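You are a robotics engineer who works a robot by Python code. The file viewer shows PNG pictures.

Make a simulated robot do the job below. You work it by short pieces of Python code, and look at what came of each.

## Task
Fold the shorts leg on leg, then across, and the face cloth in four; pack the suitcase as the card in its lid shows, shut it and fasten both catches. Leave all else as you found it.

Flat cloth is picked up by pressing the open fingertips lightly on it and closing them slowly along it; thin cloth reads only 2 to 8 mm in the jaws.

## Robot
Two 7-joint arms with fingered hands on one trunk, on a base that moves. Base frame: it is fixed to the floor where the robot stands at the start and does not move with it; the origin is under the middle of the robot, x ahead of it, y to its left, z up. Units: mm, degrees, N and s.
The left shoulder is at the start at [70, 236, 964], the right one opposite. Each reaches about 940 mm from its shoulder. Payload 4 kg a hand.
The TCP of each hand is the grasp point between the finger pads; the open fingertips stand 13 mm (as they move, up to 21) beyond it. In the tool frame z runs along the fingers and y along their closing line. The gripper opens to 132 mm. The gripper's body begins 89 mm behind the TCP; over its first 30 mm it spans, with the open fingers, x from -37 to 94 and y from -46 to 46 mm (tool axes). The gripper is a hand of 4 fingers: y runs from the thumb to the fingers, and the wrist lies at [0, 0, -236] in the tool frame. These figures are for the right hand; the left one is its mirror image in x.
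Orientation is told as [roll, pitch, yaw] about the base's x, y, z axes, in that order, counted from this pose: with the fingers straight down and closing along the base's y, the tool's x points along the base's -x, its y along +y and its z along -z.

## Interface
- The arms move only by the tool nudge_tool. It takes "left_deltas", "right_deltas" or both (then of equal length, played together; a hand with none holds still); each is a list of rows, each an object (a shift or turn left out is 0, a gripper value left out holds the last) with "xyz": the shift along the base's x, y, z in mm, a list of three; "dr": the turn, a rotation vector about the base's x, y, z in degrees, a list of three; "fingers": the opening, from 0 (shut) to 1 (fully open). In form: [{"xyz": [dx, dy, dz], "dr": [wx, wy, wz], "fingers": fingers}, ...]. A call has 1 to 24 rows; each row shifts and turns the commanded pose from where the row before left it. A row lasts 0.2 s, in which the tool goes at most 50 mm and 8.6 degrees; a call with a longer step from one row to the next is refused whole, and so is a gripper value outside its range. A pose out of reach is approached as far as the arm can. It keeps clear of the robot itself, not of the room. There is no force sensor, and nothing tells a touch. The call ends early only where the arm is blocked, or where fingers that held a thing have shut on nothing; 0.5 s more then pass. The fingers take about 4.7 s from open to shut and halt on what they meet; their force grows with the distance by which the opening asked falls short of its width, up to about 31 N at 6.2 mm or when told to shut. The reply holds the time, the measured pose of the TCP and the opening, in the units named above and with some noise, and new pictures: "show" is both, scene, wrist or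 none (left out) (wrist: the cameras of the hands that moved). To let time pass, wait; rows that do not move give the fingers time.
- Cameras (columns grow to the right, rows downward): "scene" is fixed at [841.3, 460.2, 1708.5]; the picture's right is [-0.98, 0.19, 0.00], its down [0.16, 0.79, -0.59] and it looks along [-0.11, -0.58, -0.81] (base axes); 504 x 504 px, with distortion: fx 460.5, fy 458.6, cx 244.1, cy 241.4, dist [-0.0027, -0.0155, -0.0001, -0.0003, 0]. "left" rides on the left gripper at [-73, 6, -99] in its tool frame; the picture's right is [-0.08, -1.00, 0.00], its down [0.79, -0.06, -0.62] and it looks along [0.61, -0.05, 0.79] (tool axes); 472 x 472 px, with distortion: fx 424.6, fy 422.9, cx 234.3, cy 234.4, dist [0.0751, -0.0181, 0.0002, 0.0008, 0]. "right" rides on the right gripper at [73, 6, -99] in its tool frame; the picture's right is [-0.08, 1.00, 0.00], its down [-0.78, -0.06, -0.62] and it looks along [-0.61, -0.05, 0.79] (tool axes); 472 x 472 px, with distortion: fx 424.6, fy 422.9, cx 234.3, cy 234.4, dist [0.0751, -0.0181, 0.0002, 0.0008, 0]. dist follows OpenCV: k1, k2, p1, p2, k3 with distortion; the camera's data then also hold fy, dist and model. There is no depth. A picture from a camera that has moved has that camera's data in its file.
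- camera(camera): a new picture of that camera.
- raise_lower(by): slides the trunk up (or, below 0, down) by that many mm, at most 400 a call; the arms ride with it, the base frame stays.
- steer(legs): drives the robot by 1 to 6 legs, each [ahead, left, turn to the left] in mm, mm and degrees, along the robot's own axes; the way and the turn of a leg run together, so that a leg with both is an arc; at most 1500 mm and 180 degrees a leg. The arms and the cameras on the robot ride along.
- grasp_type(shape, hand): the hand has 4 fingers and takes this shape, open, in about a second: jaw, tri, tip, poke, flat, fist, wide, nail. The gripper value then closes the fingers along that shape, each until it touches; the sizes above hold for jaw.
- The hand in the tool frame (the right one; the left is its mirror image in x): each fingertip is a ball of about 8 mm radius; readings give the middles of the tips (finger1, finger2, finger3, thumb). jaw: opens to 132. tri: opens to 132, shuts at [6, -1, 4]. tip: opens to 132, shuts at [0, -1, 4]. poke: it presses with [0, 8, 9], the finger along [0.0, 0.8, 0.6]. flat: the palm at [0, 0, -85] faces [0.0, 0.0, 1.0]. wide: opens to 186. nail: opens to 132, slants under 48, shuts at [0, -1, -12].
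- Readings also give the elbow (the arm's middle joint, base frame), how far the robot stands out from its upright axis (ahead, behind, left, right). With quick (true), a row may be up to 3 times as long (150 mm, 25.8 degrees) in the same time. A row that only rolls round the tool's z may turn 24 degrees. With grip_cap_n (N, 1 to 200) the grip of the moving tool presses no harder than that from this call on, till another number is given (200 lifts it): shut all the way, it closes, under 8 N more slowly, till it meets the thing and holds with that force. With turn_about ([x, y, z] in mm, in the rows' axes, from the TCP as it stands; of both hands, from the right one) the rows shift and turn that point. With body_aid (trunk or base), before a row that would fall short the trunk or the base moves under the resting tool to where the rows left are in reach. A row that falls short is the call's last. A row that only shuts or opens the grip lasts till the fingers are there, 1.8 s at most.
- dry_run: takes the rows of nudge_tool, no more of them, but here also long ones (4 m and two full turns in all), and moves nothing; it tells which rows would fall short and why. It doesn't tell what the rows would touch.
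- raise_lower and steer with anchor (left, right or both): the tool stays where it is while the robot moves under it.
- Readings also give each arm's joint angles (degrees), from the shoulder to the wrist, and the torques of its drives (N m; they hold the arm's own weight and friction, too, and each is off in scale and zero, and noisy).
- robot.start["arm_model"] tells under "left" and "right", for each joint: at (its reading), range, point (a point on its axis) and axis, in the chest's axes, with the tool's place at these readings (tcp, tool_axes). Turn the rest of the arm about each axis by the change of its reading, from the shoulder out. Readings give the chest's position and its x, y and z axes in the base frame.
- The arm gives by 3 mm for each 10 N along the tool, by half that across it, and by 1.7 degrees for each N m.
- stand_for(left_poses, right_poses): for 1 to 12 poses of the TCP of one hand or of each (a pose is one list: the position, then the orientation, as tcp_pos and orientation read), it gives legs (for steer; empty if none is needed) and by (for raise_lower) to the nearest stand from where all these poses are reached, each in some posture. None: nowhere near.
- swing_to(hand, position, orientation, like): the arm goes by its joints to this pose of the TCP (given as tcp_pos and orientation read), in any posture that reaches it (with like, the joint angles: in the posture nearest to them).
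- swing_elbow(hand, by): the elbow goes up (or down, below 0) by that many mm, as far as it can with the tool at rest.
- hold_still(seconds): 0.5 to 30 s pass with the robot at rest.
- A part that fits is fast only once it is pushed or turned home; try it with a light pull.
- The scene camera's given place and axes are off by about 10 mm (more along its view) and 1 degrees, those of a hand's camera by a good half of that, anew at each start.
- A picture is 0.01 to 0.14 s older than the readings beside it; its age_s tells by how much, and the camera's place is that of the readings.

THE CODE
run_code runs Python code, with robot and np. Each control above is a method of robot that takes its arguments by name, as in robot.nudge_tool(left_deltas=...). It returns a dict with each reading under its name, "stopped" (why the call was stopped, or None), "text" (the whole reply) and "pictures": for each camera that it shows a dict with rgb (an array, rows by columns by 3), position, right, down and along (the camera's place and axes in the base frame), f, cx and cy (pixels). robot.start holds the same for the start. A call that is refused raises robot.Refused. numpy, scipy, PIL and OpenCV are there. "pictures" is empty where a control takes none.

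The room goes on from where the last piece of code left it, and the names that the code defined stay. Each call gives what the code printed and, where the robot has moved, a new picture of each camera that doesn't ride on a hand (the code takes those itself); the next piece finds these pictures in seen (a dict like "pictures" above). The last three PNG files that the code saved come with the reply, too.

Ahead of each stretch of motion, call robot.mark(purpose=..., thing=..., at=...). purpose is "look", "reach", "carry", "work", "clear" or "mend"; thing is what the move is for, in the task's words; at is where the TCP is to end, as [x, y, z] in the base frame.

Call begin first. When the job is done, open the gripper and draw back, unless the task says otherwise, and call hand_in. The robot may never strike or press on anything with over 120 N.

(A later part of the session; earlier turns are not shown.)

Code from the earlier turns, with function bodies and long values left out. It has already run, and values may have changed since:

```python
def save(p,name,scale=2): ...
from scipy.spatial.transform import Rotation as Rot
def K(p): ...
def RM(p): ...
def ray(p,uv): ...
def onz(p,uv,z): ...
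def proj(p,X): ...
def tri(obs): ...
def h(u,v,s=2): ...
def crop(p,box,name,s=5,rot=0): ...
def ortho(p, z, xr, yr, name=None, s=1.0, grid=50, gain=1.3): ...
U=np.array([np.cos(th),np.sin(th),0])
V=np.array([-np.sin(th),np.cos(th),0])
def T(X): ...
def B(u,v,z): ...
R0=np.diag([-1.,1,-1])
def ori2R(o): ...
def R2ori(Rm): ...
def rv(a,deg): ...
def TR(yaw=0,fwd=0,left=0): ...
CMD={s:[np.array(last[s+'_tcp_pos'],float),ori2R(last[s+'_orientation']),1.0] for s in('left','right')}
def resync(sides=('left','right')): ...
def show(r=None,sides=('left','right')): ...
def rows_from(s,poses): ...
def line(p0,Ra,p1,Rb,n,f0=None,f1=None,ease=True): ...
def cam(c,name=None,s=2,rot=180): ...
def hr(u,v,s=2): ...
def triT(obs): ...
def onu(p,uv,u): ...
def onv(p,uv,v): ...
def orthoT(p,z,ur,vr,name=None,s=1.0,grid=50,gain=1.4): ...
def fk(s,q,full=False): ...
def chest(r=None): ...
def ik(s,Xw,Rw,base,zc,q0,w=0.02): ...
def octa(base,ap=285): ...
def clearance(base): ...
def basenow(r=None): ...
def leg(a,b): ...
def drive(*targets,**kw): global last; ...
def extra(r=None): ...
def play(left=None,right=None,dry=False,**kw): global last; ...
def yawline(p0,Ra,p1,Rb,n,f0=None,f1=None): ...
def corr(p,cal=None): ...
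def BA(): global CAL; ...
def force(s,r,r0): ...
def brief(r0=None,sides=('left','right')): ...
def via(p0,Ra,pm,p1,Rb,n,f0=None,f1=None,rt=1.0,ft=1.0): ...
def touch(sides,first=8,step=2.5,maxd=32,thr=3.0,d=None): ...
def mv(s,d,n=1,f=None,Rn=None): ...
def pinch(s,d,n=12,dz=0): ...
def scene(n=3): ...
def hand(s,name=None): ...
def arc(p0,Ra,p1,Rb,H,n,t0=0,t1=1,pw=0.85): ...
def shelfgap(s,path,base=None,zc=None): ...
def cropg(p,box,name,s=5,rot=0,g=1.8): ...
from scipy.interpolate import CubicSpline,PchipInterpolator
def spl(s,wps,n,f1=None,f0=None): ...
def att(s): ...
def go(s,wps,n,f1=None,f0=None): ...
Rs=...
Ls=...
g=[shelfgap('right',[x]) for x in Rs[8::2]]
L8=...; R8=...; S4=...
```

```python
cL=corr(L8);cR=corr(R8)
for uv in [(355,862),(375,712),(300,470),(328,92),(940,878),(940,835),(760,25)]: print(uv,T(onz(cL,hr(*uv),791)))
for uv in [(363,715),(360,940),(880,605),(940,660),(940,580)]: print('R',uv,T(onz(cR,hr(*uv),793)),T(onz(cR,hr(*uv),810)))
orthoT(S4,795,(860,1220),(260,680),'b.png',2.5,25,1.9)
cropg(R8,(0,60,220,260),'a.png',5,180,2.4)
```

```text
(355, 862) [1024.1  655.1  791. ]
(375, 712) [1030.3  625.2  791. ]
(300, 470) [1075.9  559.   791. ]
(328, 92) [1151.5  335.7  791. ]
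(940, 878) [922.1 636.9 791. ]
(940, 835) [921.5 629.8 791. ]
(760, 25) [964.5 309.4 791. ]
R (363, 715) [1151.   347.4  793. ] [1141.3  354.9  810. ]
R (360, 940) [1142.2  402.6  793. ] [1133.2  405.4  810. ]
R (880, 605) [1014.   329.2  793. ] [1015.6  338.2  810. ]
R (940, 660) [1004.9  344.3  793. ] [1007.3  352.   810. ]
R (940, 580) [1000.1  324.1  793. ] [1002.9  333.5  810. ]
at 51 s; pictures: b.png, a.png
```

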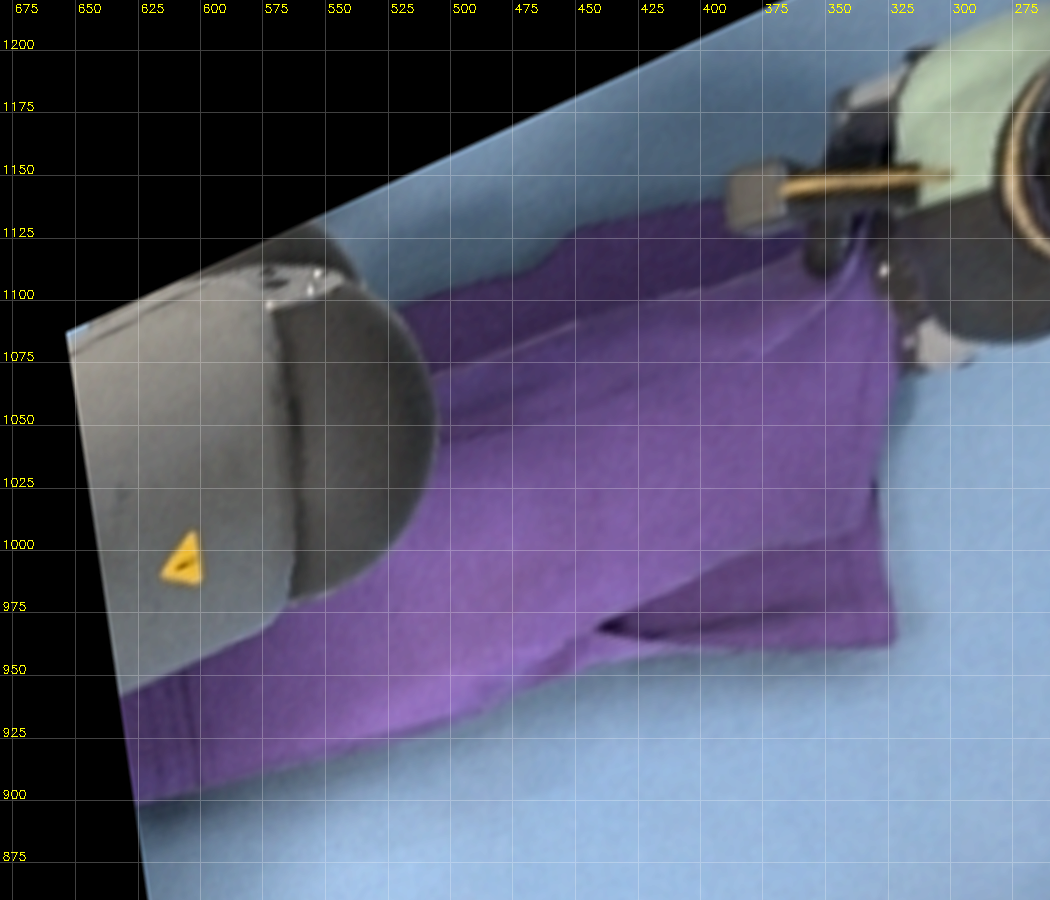

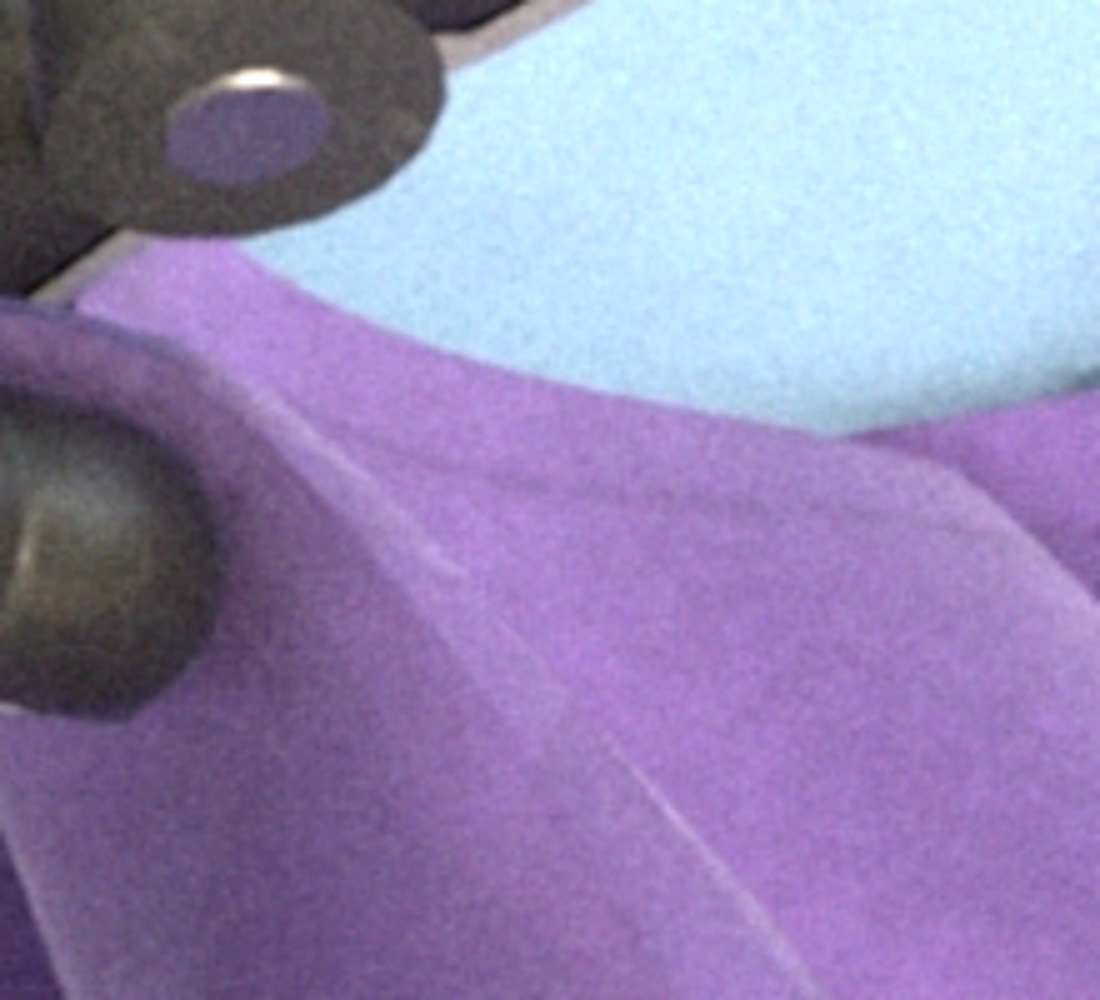

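```python
Rs=go('right',[(1098,370,866,-81,18),(1126,373,824,-80,15)],8)
Ls=go('left',[(1002,626,847,101,12),(1014,627,823,102,12)],8)
if play(Ls,Rs,dry=True):
    play(Ls,Rs);brief()
    L8=hand('left','a.png');R8=hand('right','b.png');S4=scene(6);orthoT(S4,795,(860,1220),(260,680),'c.png',2.5,25,1.9)
```

```text
every row is in reach
l T [1014.8  626.5  823.8] err [ 0.8 -0.5  0.8] gap 0.0 F  tipz [-1.5  6.2  1.9 -2. ] tipy [-7.3 16.  -0.6  2.1]
r T [1126.2  374.5  823.7] err [ 0.2  1.5 -0.3] gap 0.0 F  tipz [-0.4  6.8 -2.3 -1. ] tipy [-4.4 15.2 -8.3 -0.1]
at 53 s; pictures: scene, a.png, b.png, c.png
```

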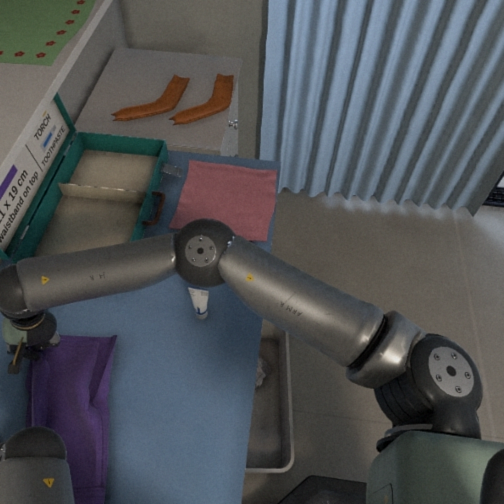

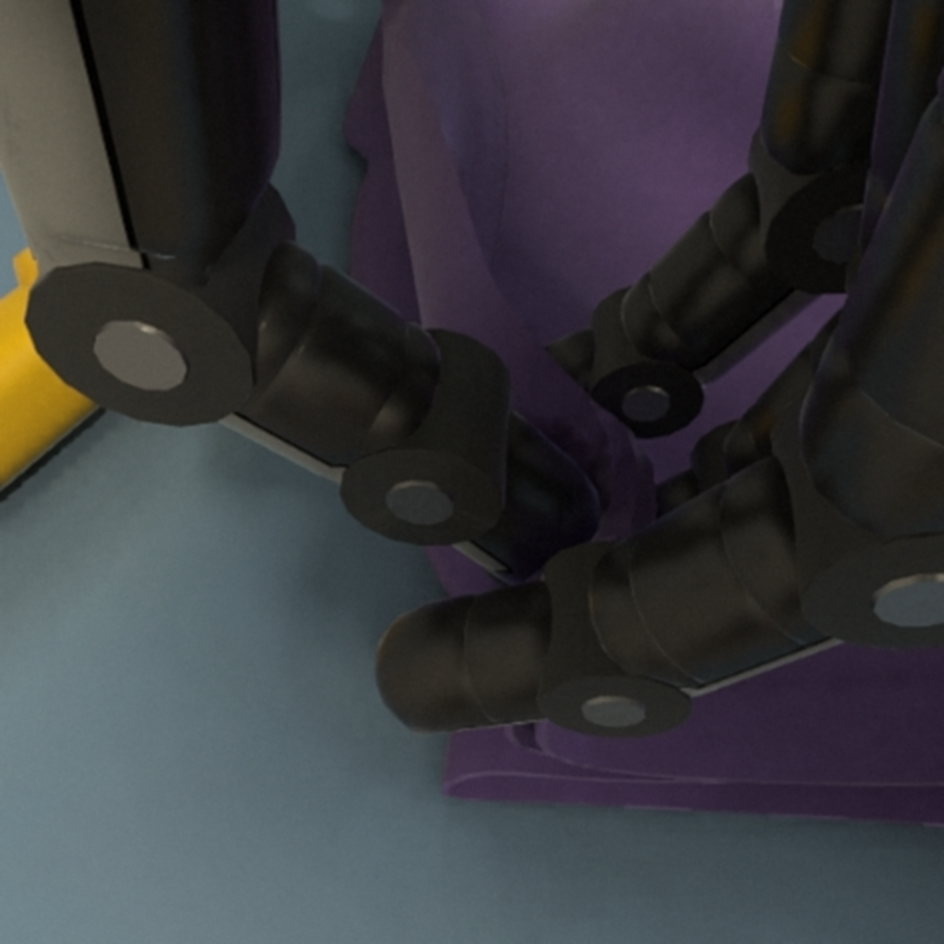

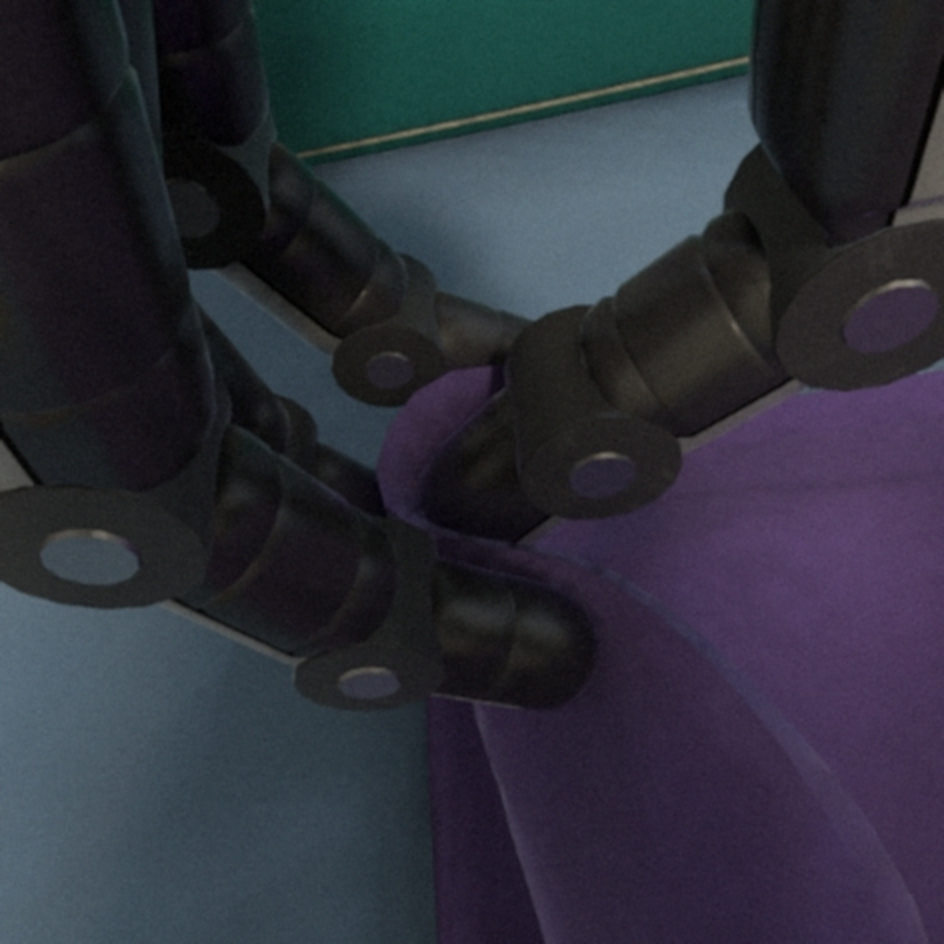

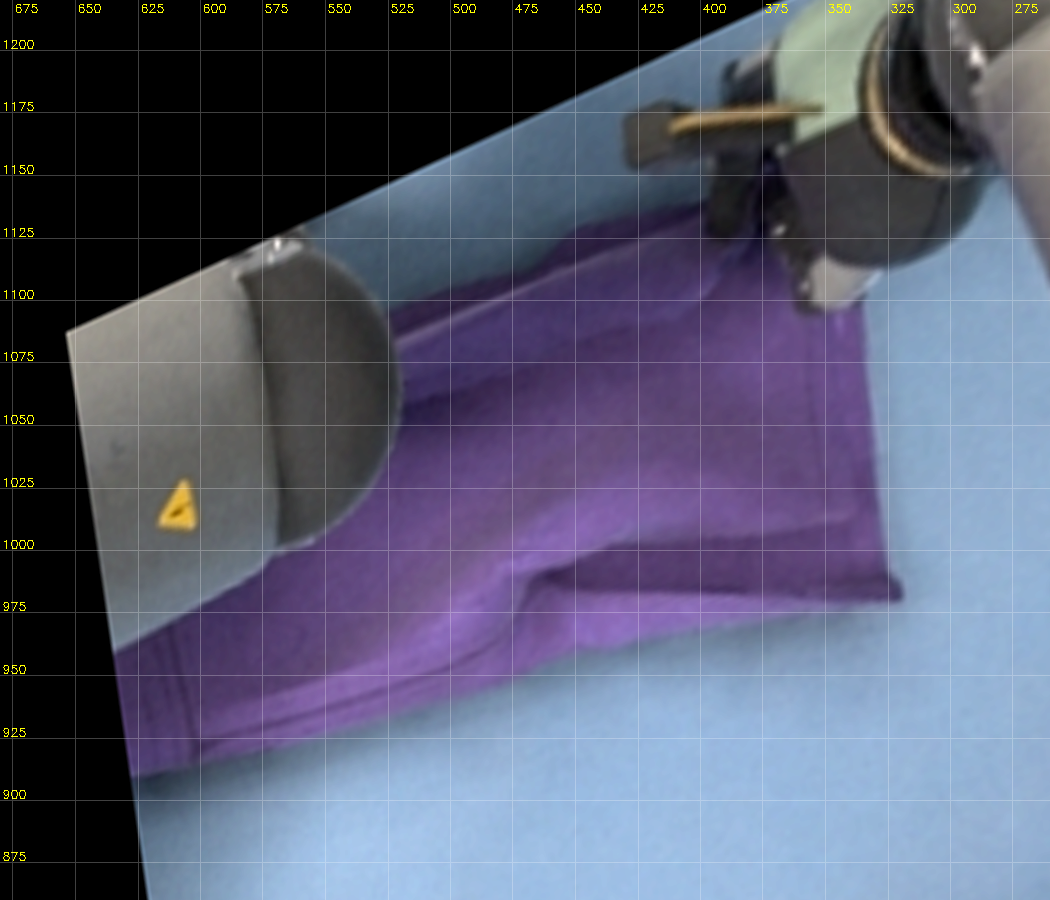

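```python
Rs=go('right',[(1100,368,821,-81,12)],5)
Ls=go('left',[(994,626,820,102,10)],5)
if play(Ls,Rs,dry=True):
    play(Ls,Rs);brief()
    L8=hand('left','a.png');R8=hand('right','b.png');S4=scene(6);orthoT(S4,795,(860,1220),(260,680),'c.png',2.5,25,1.9)
```

```text
every row is in reach
l T [995.5 624.7 820.6] err [ 1.5 -1.3  0.6] gap 0.0 F  tipz [-1.5  6.2  1.9 -2. ] tipy [-7.3 16.  -0.6  2.1]
r T [1101.   370.   821.2] err [1.  2.  0.2] gap 0.0 F  tipz [-0.4  6.8 -2.3 -1. ] tipy [-4.4 15.2 -8.3 -0.1]
at 55 s; pictures: scene, a.png, b.png, c.png
```

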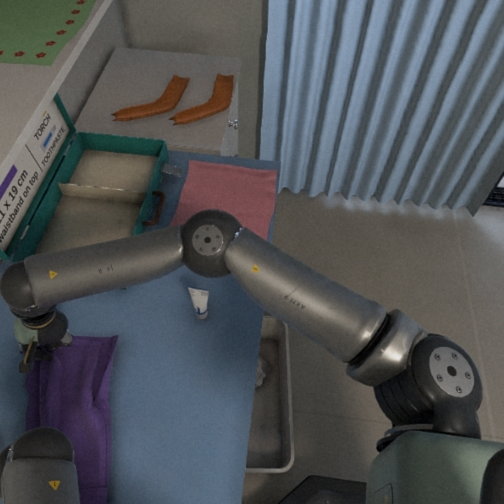

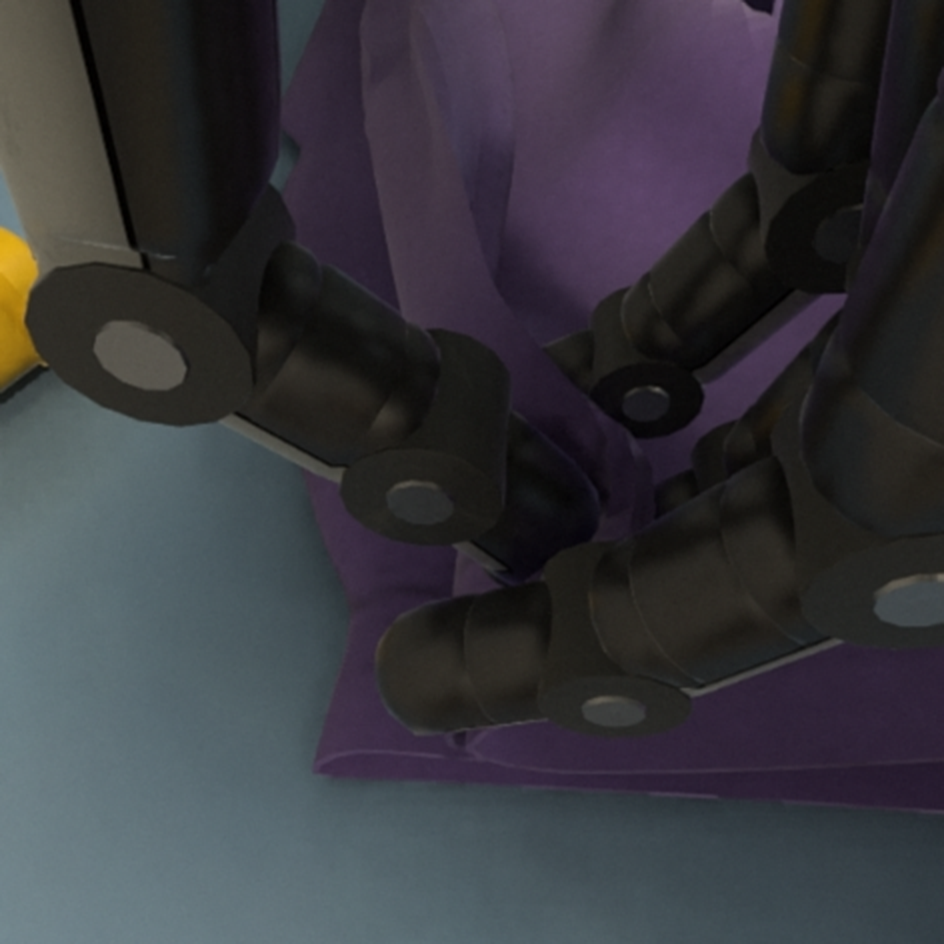

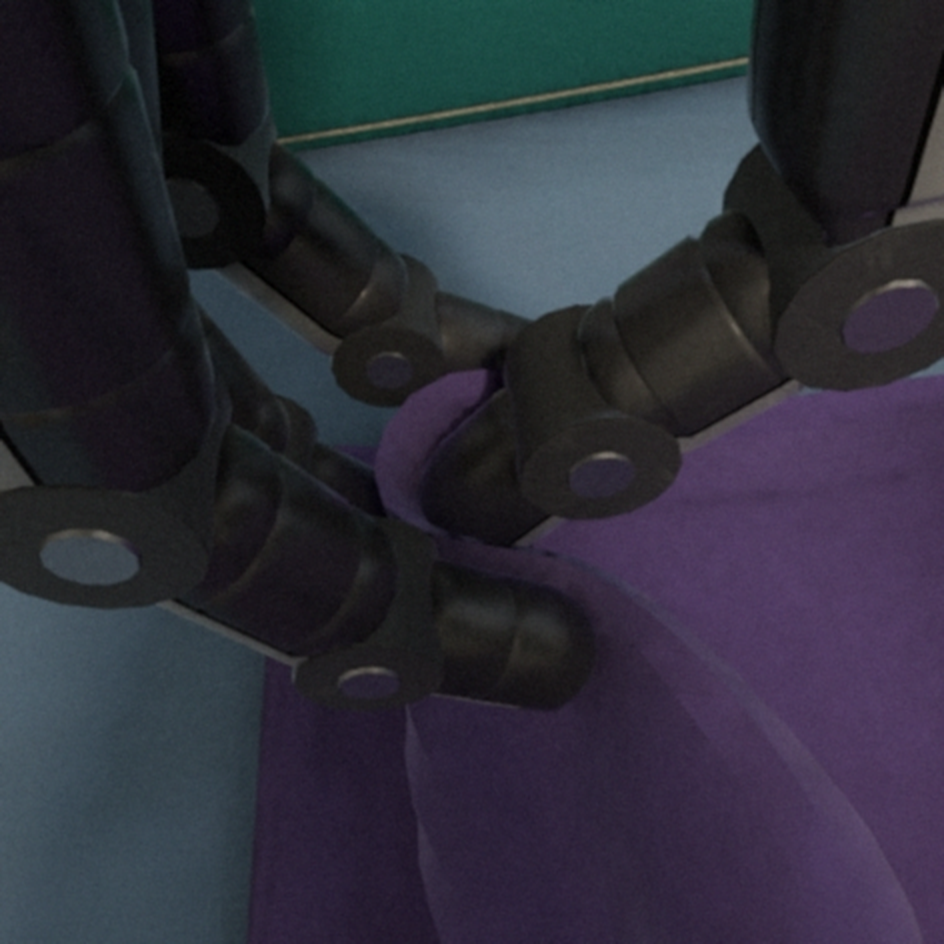

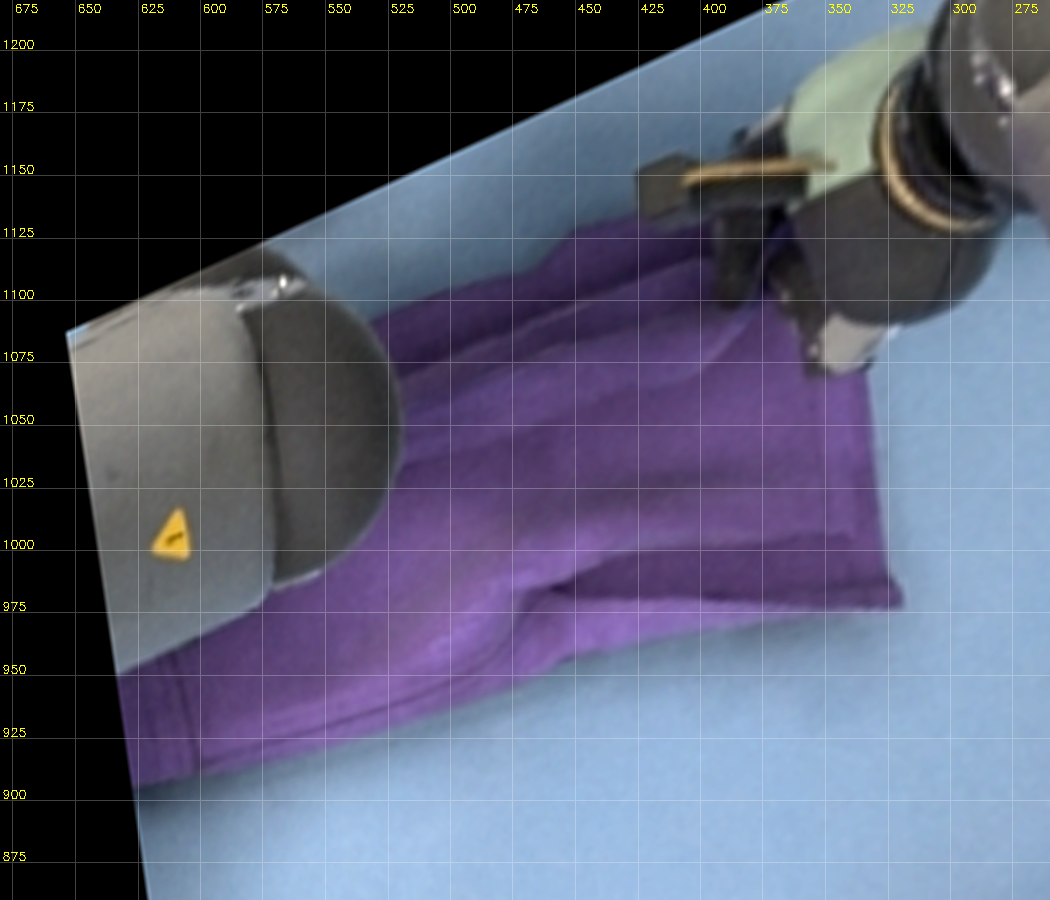

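```python
Rs=go('right',[(1075,366,880,-82,17),(1020,362,935,-84,19),(960,358,966,-86,14),(895,355,975,-88,8)],16)
Ls=go('left',[(980,624,850,100,10),(948,621,878,97,9),(915,617,893,95,7),(880,614,896,93,5)],16)
g=[shelfgap('right',[x]) for x in Rs[2::2]];print(g,[round(np.linalg.norm(a[0]-b[0])) for a,b in zip(Ls,Rs)])
if min(g)>5 and play(Ls,Rs,dry=True):
    robot.mark(purpose='mend',thing='shorts',at=[float(x) for x in Rs[-1][0]])
    play(Ls,Rs);brief()
    L8=hand('left','a.png');R8=hand('right');S4=scene(6);cropg(S4,(0,250,240,504),'b.png',4,0,2.0);orthoT(S4,790,(820,1220),(240,680),'c.png',2.3,25,1.9)
```

```text
[54, 38, 41, 62, 76, 89, 103] [279, 278, 277, 277, 276, 276, 275, 275, 274, 274, 273, 273, 272, 272, 271, 271]
every row is in reach
l T [880.5 611.9 897.6] err [ 0.5 -2.1  1.6] gap 0.0 F  tipz [-1.5  7.6  1.2 -2. ] tipy [-7.3 15.7 -2.   2.1]
r T [896.1 354.4 975. ] err [ 1.1 -0.6  0. ] gap 0.0 F  tipz [-0.4  6.8 -2.3 -1. ] tipy [-4.4 15.2 -8.3 -0.1]
at 59 s; pictures: scene, a.png, b.png, c.png
```

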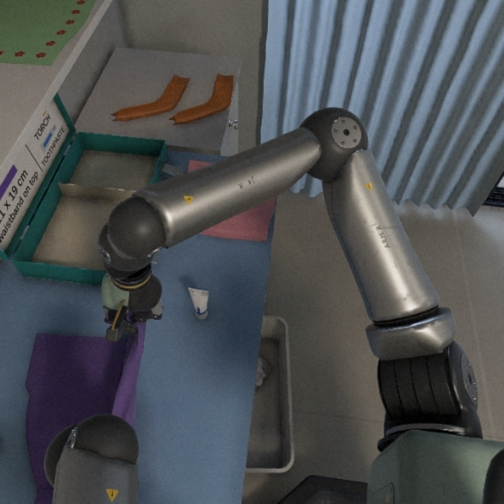

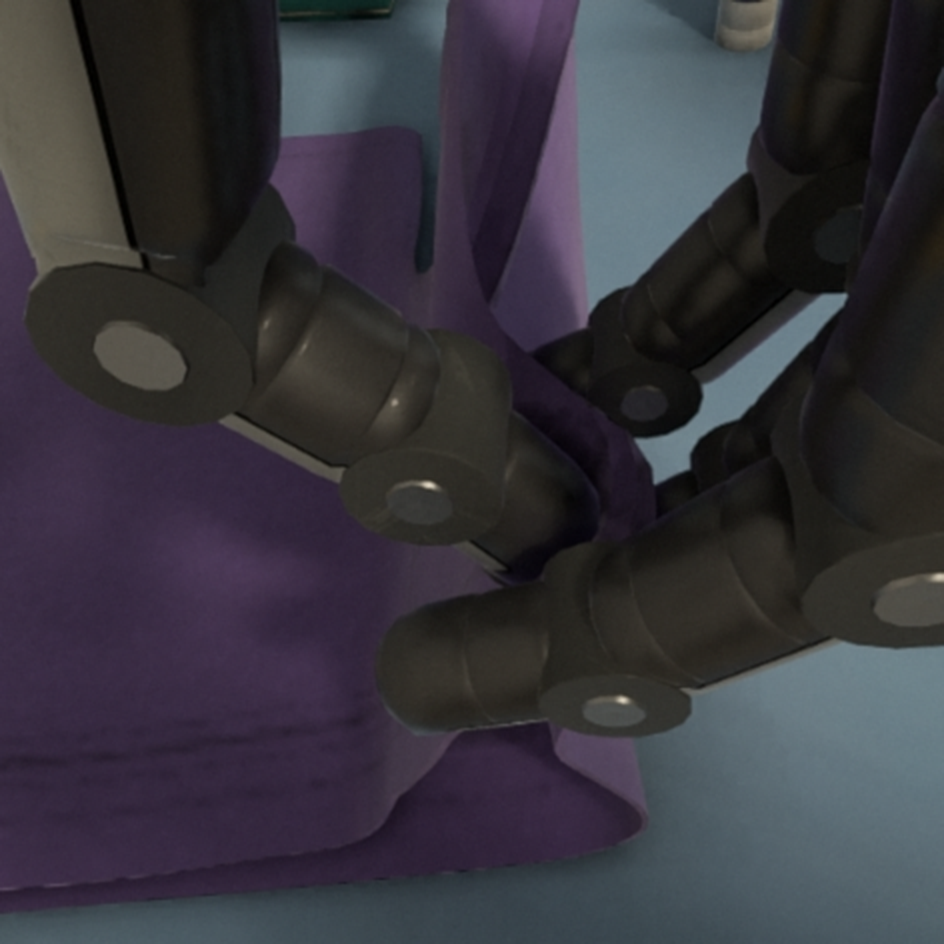

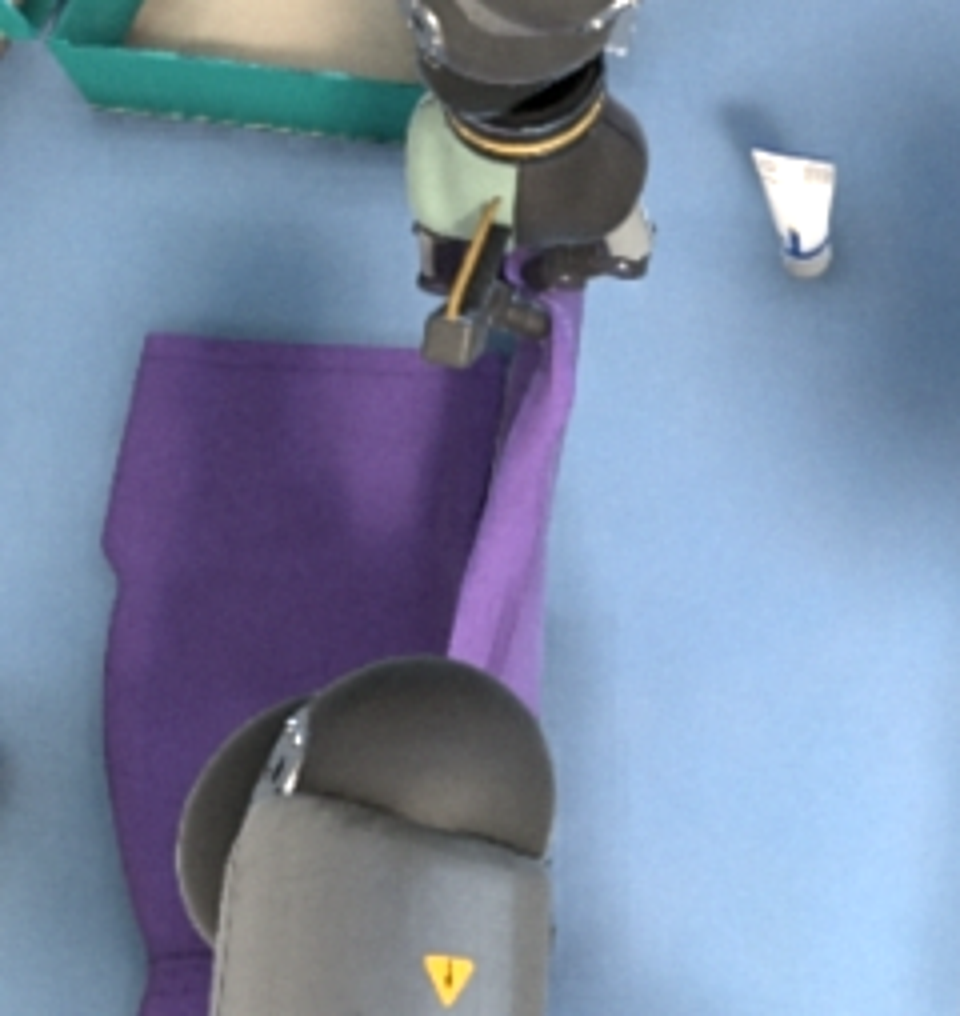

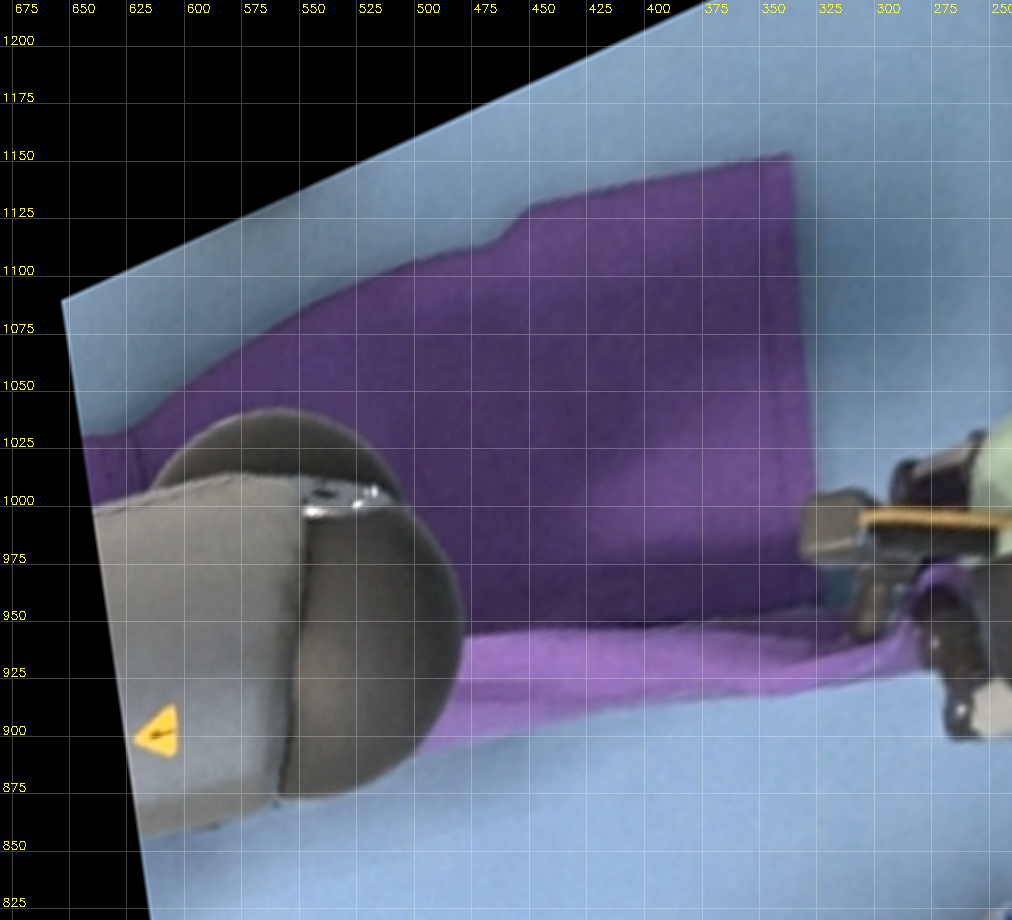

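```python
Rs=go('right',[(919,356,957,-87,9),(945,358,941,-86,11),(985,361,923,-84,14),(1030,364,899,-83,16),(1072,367,866,-82,15),(1100,369,836,-81,13),(1110,370,822,-81,12)],22)
Ls=go('left',[(892,615,887,94,6),(905,616,879,95,6),(924,618,871,96,7),(946,621,859,98,8),(968,623,845,100,9),(985,625,829,101,10),(993,626,820,102,10)],22)
g=[shelfgap('right',[x]) for x in Rs[8::2]];print(g,[round(np.linalg.norm(a[0]-b[0])) for a,b in zip(Ls,Rs)])
if min(g)>5 and play(Ls,Rs,dry=True):
    robot.mark(purpose='work',thing='shorts',at=[float(x) for x in Rs[-1][0]])
    play(Ls[:14],Rs[:14]);brief()
    L8=hand('left','a.png');R8=hand('right','b.png');S4=scene(6);orthoT(S4,795,(820,1220),(240,680),'c.png',2.3,25,1.9)
```

```text
[71, 60, 52, 51, 59, 72, 87] [271, 270, 270, 269, 269, 268, 268, 269, 269, 270, 271, 272, 273, 274, 275, 276, 277, 278, 279, 280, 281, 281]
every row is in reach
l T [959.8 621.3 852. ] err [ 0.7 -0.9  0.8] gap 0.0 F  tipz [-1.5  6.5  1.2 -2. ] tipy [-7.3 15.2 -2.   2.1]
r T [1048.6  364.9  886.9] err [ 0.8 -0.4  0.4] gap 0.0 F  tipz [-0.4  6.8 -2.3 -1. ] tipy [-4.4 15.2 -8.3 -0.1]
at 62 s; pictures: scene, a.png, b.png, c.png
```

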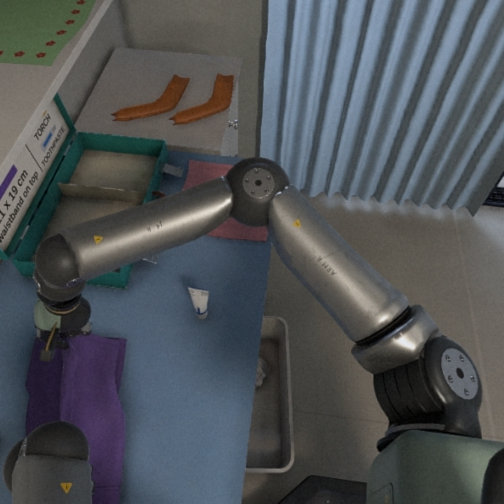

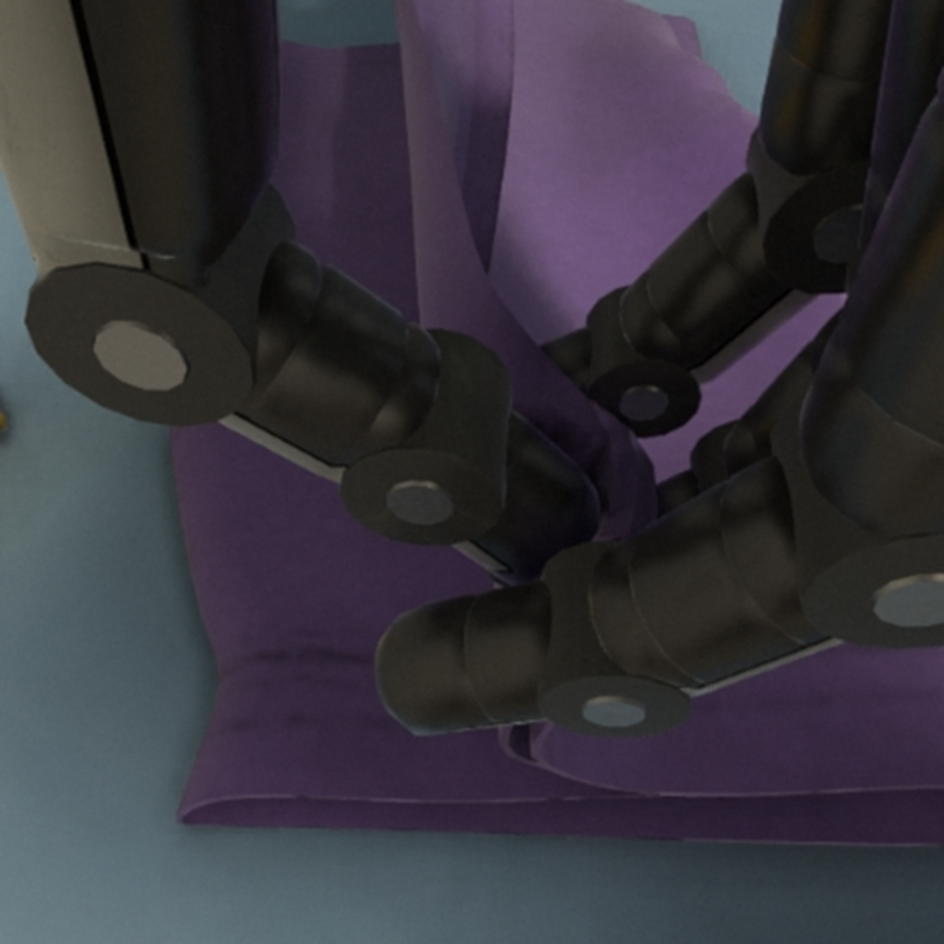

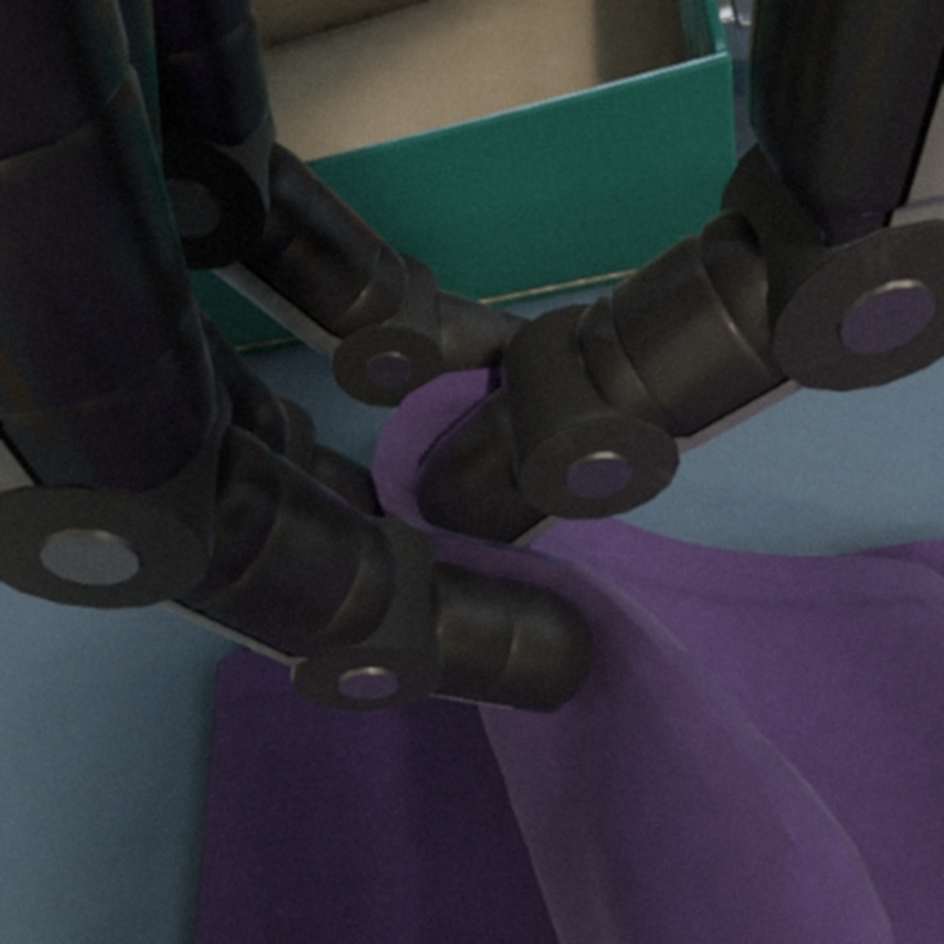

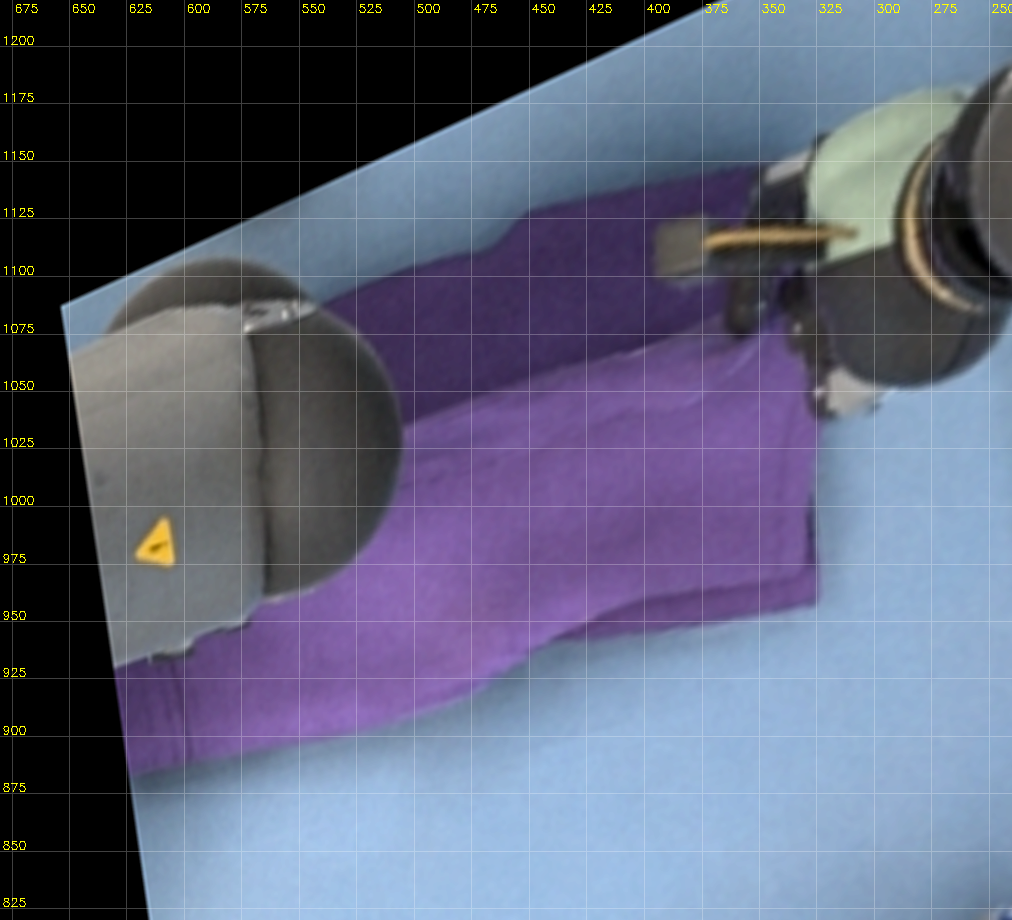

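```python
play(Ls[14:],Rs[14:]);brief()
L8=hand('left','a.png');R8=hand('right','b.png');S4=scene(6);orthoT(S4,795,(820,1220),(240,680),'c.png',2.3,25,1.9)
```

```text
l T [993.4 623.9 820.9] err [ 0.4 -2.1  0.9] gap 0.0 F  tipz [-1.5  6.5  1.2 -2. ] tipy [-7.3 15.2 -2.   2.1]
r T [1110.6  371.6  822.6] err [0.6 1.6 0.6] gap 0.0 F  tipz [-0.4  6.8 -2.3 -1. ] tipy [-4.4 15.2 -8.3 -0.1]
at 64 s; pictures: scene, a.png, b.png, c.png
```

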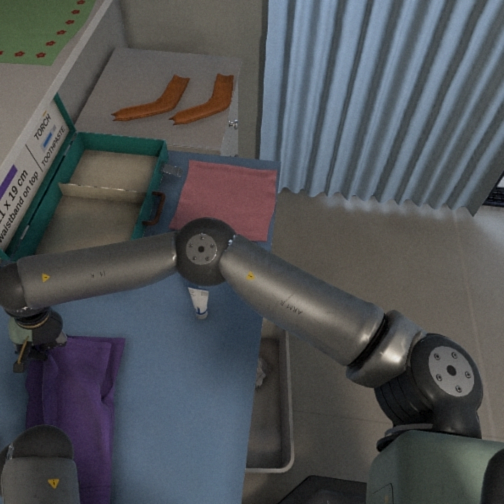

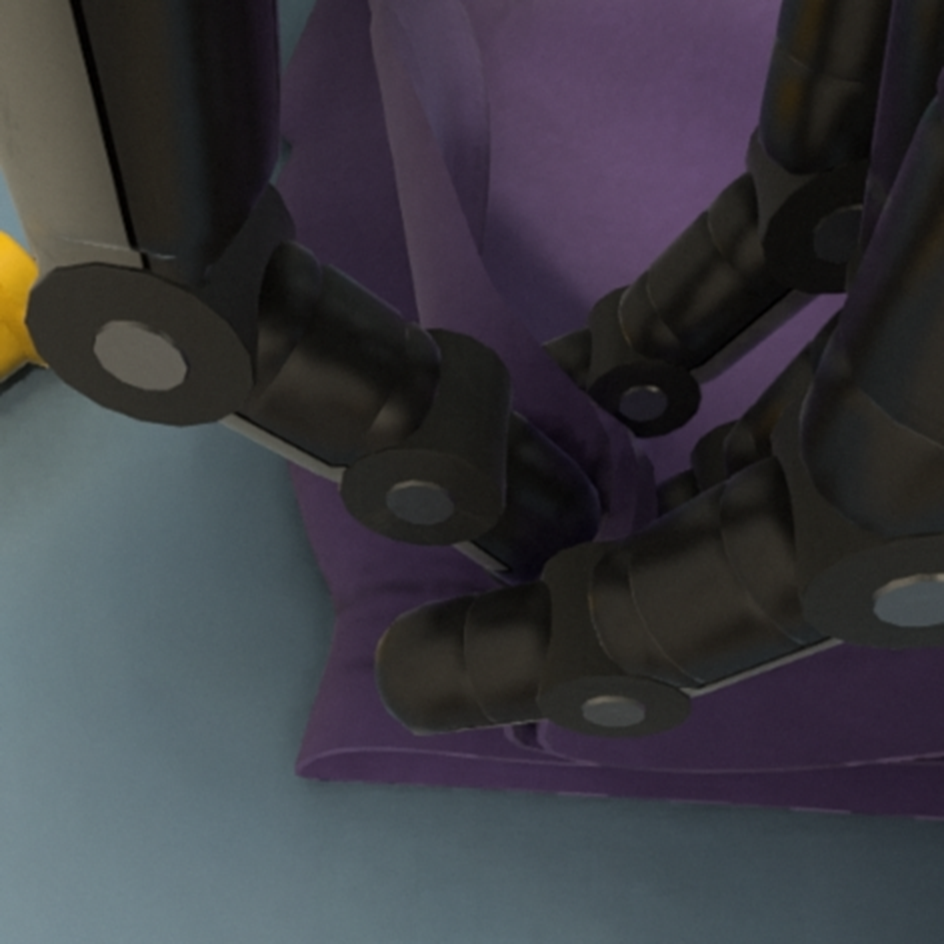

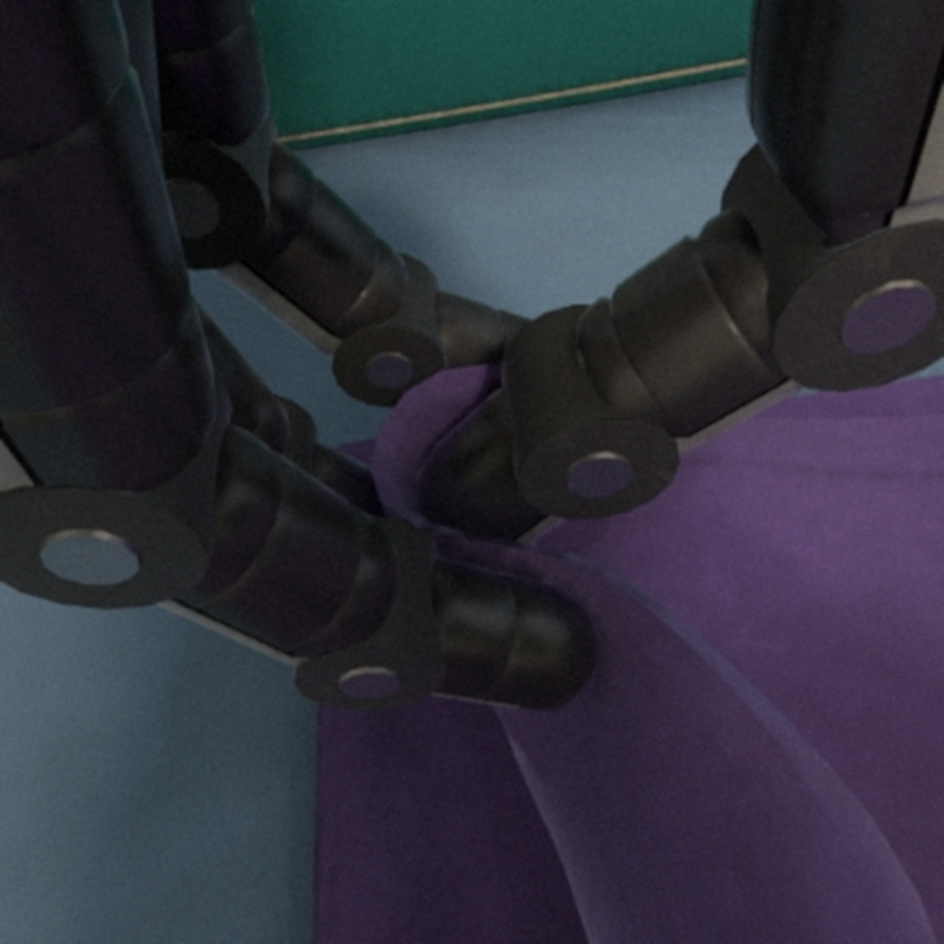

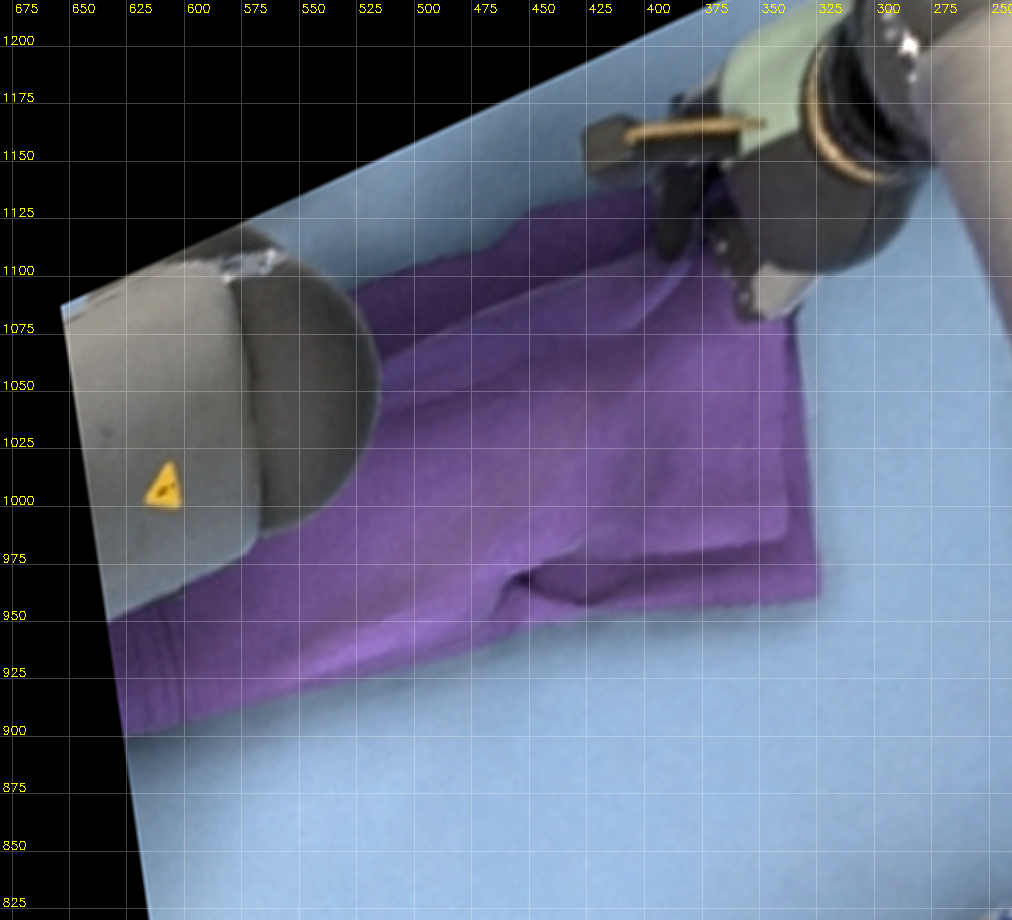

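```python
Rs=go('right',[(1100,370,824,-81,12),(1108,371,828,-81,13),(1128,373,832,-81,16)],13,f1=0.45,f0=0.0)
Ls=go('left',[(984,625,822,102,10),(992,626,826,102,10),(1010,628,830,102,11)],13,f1=0.45,f0=0.0)
if play(Ls,Rs,dry=True):
    robot.mark(purpose='clear',thing='shorts',at=[float(x) for x in Rs[-1][0]])
    play(Ls,Rs);brief()
    L8=hand('left','a.png');R8=hand('right','b.png');S4=scene(6);orthoT(S4,795,(820,1220),(240,680),'c.png',2.3,25,1.9)
```

```text
every row is in reach
l T [1010.6  627.4  830.7] err [ 0.6 -0.6  0.7] gap 54.3 F  tipz [4.6 5.  6.4 4.5] tipy [ 36.2  37.   35.5 -36.9]
r T [1129.5  371.9  831.9] err [ 1.5 -1.1 -0.1] gap 51.2 F  tipz [5.1 5.7 4.9 3.2] tipy [ 34.2  34.7  33.9 -34.6]
at 68 s; pictures: scene, a.png, b.png, c.png
```

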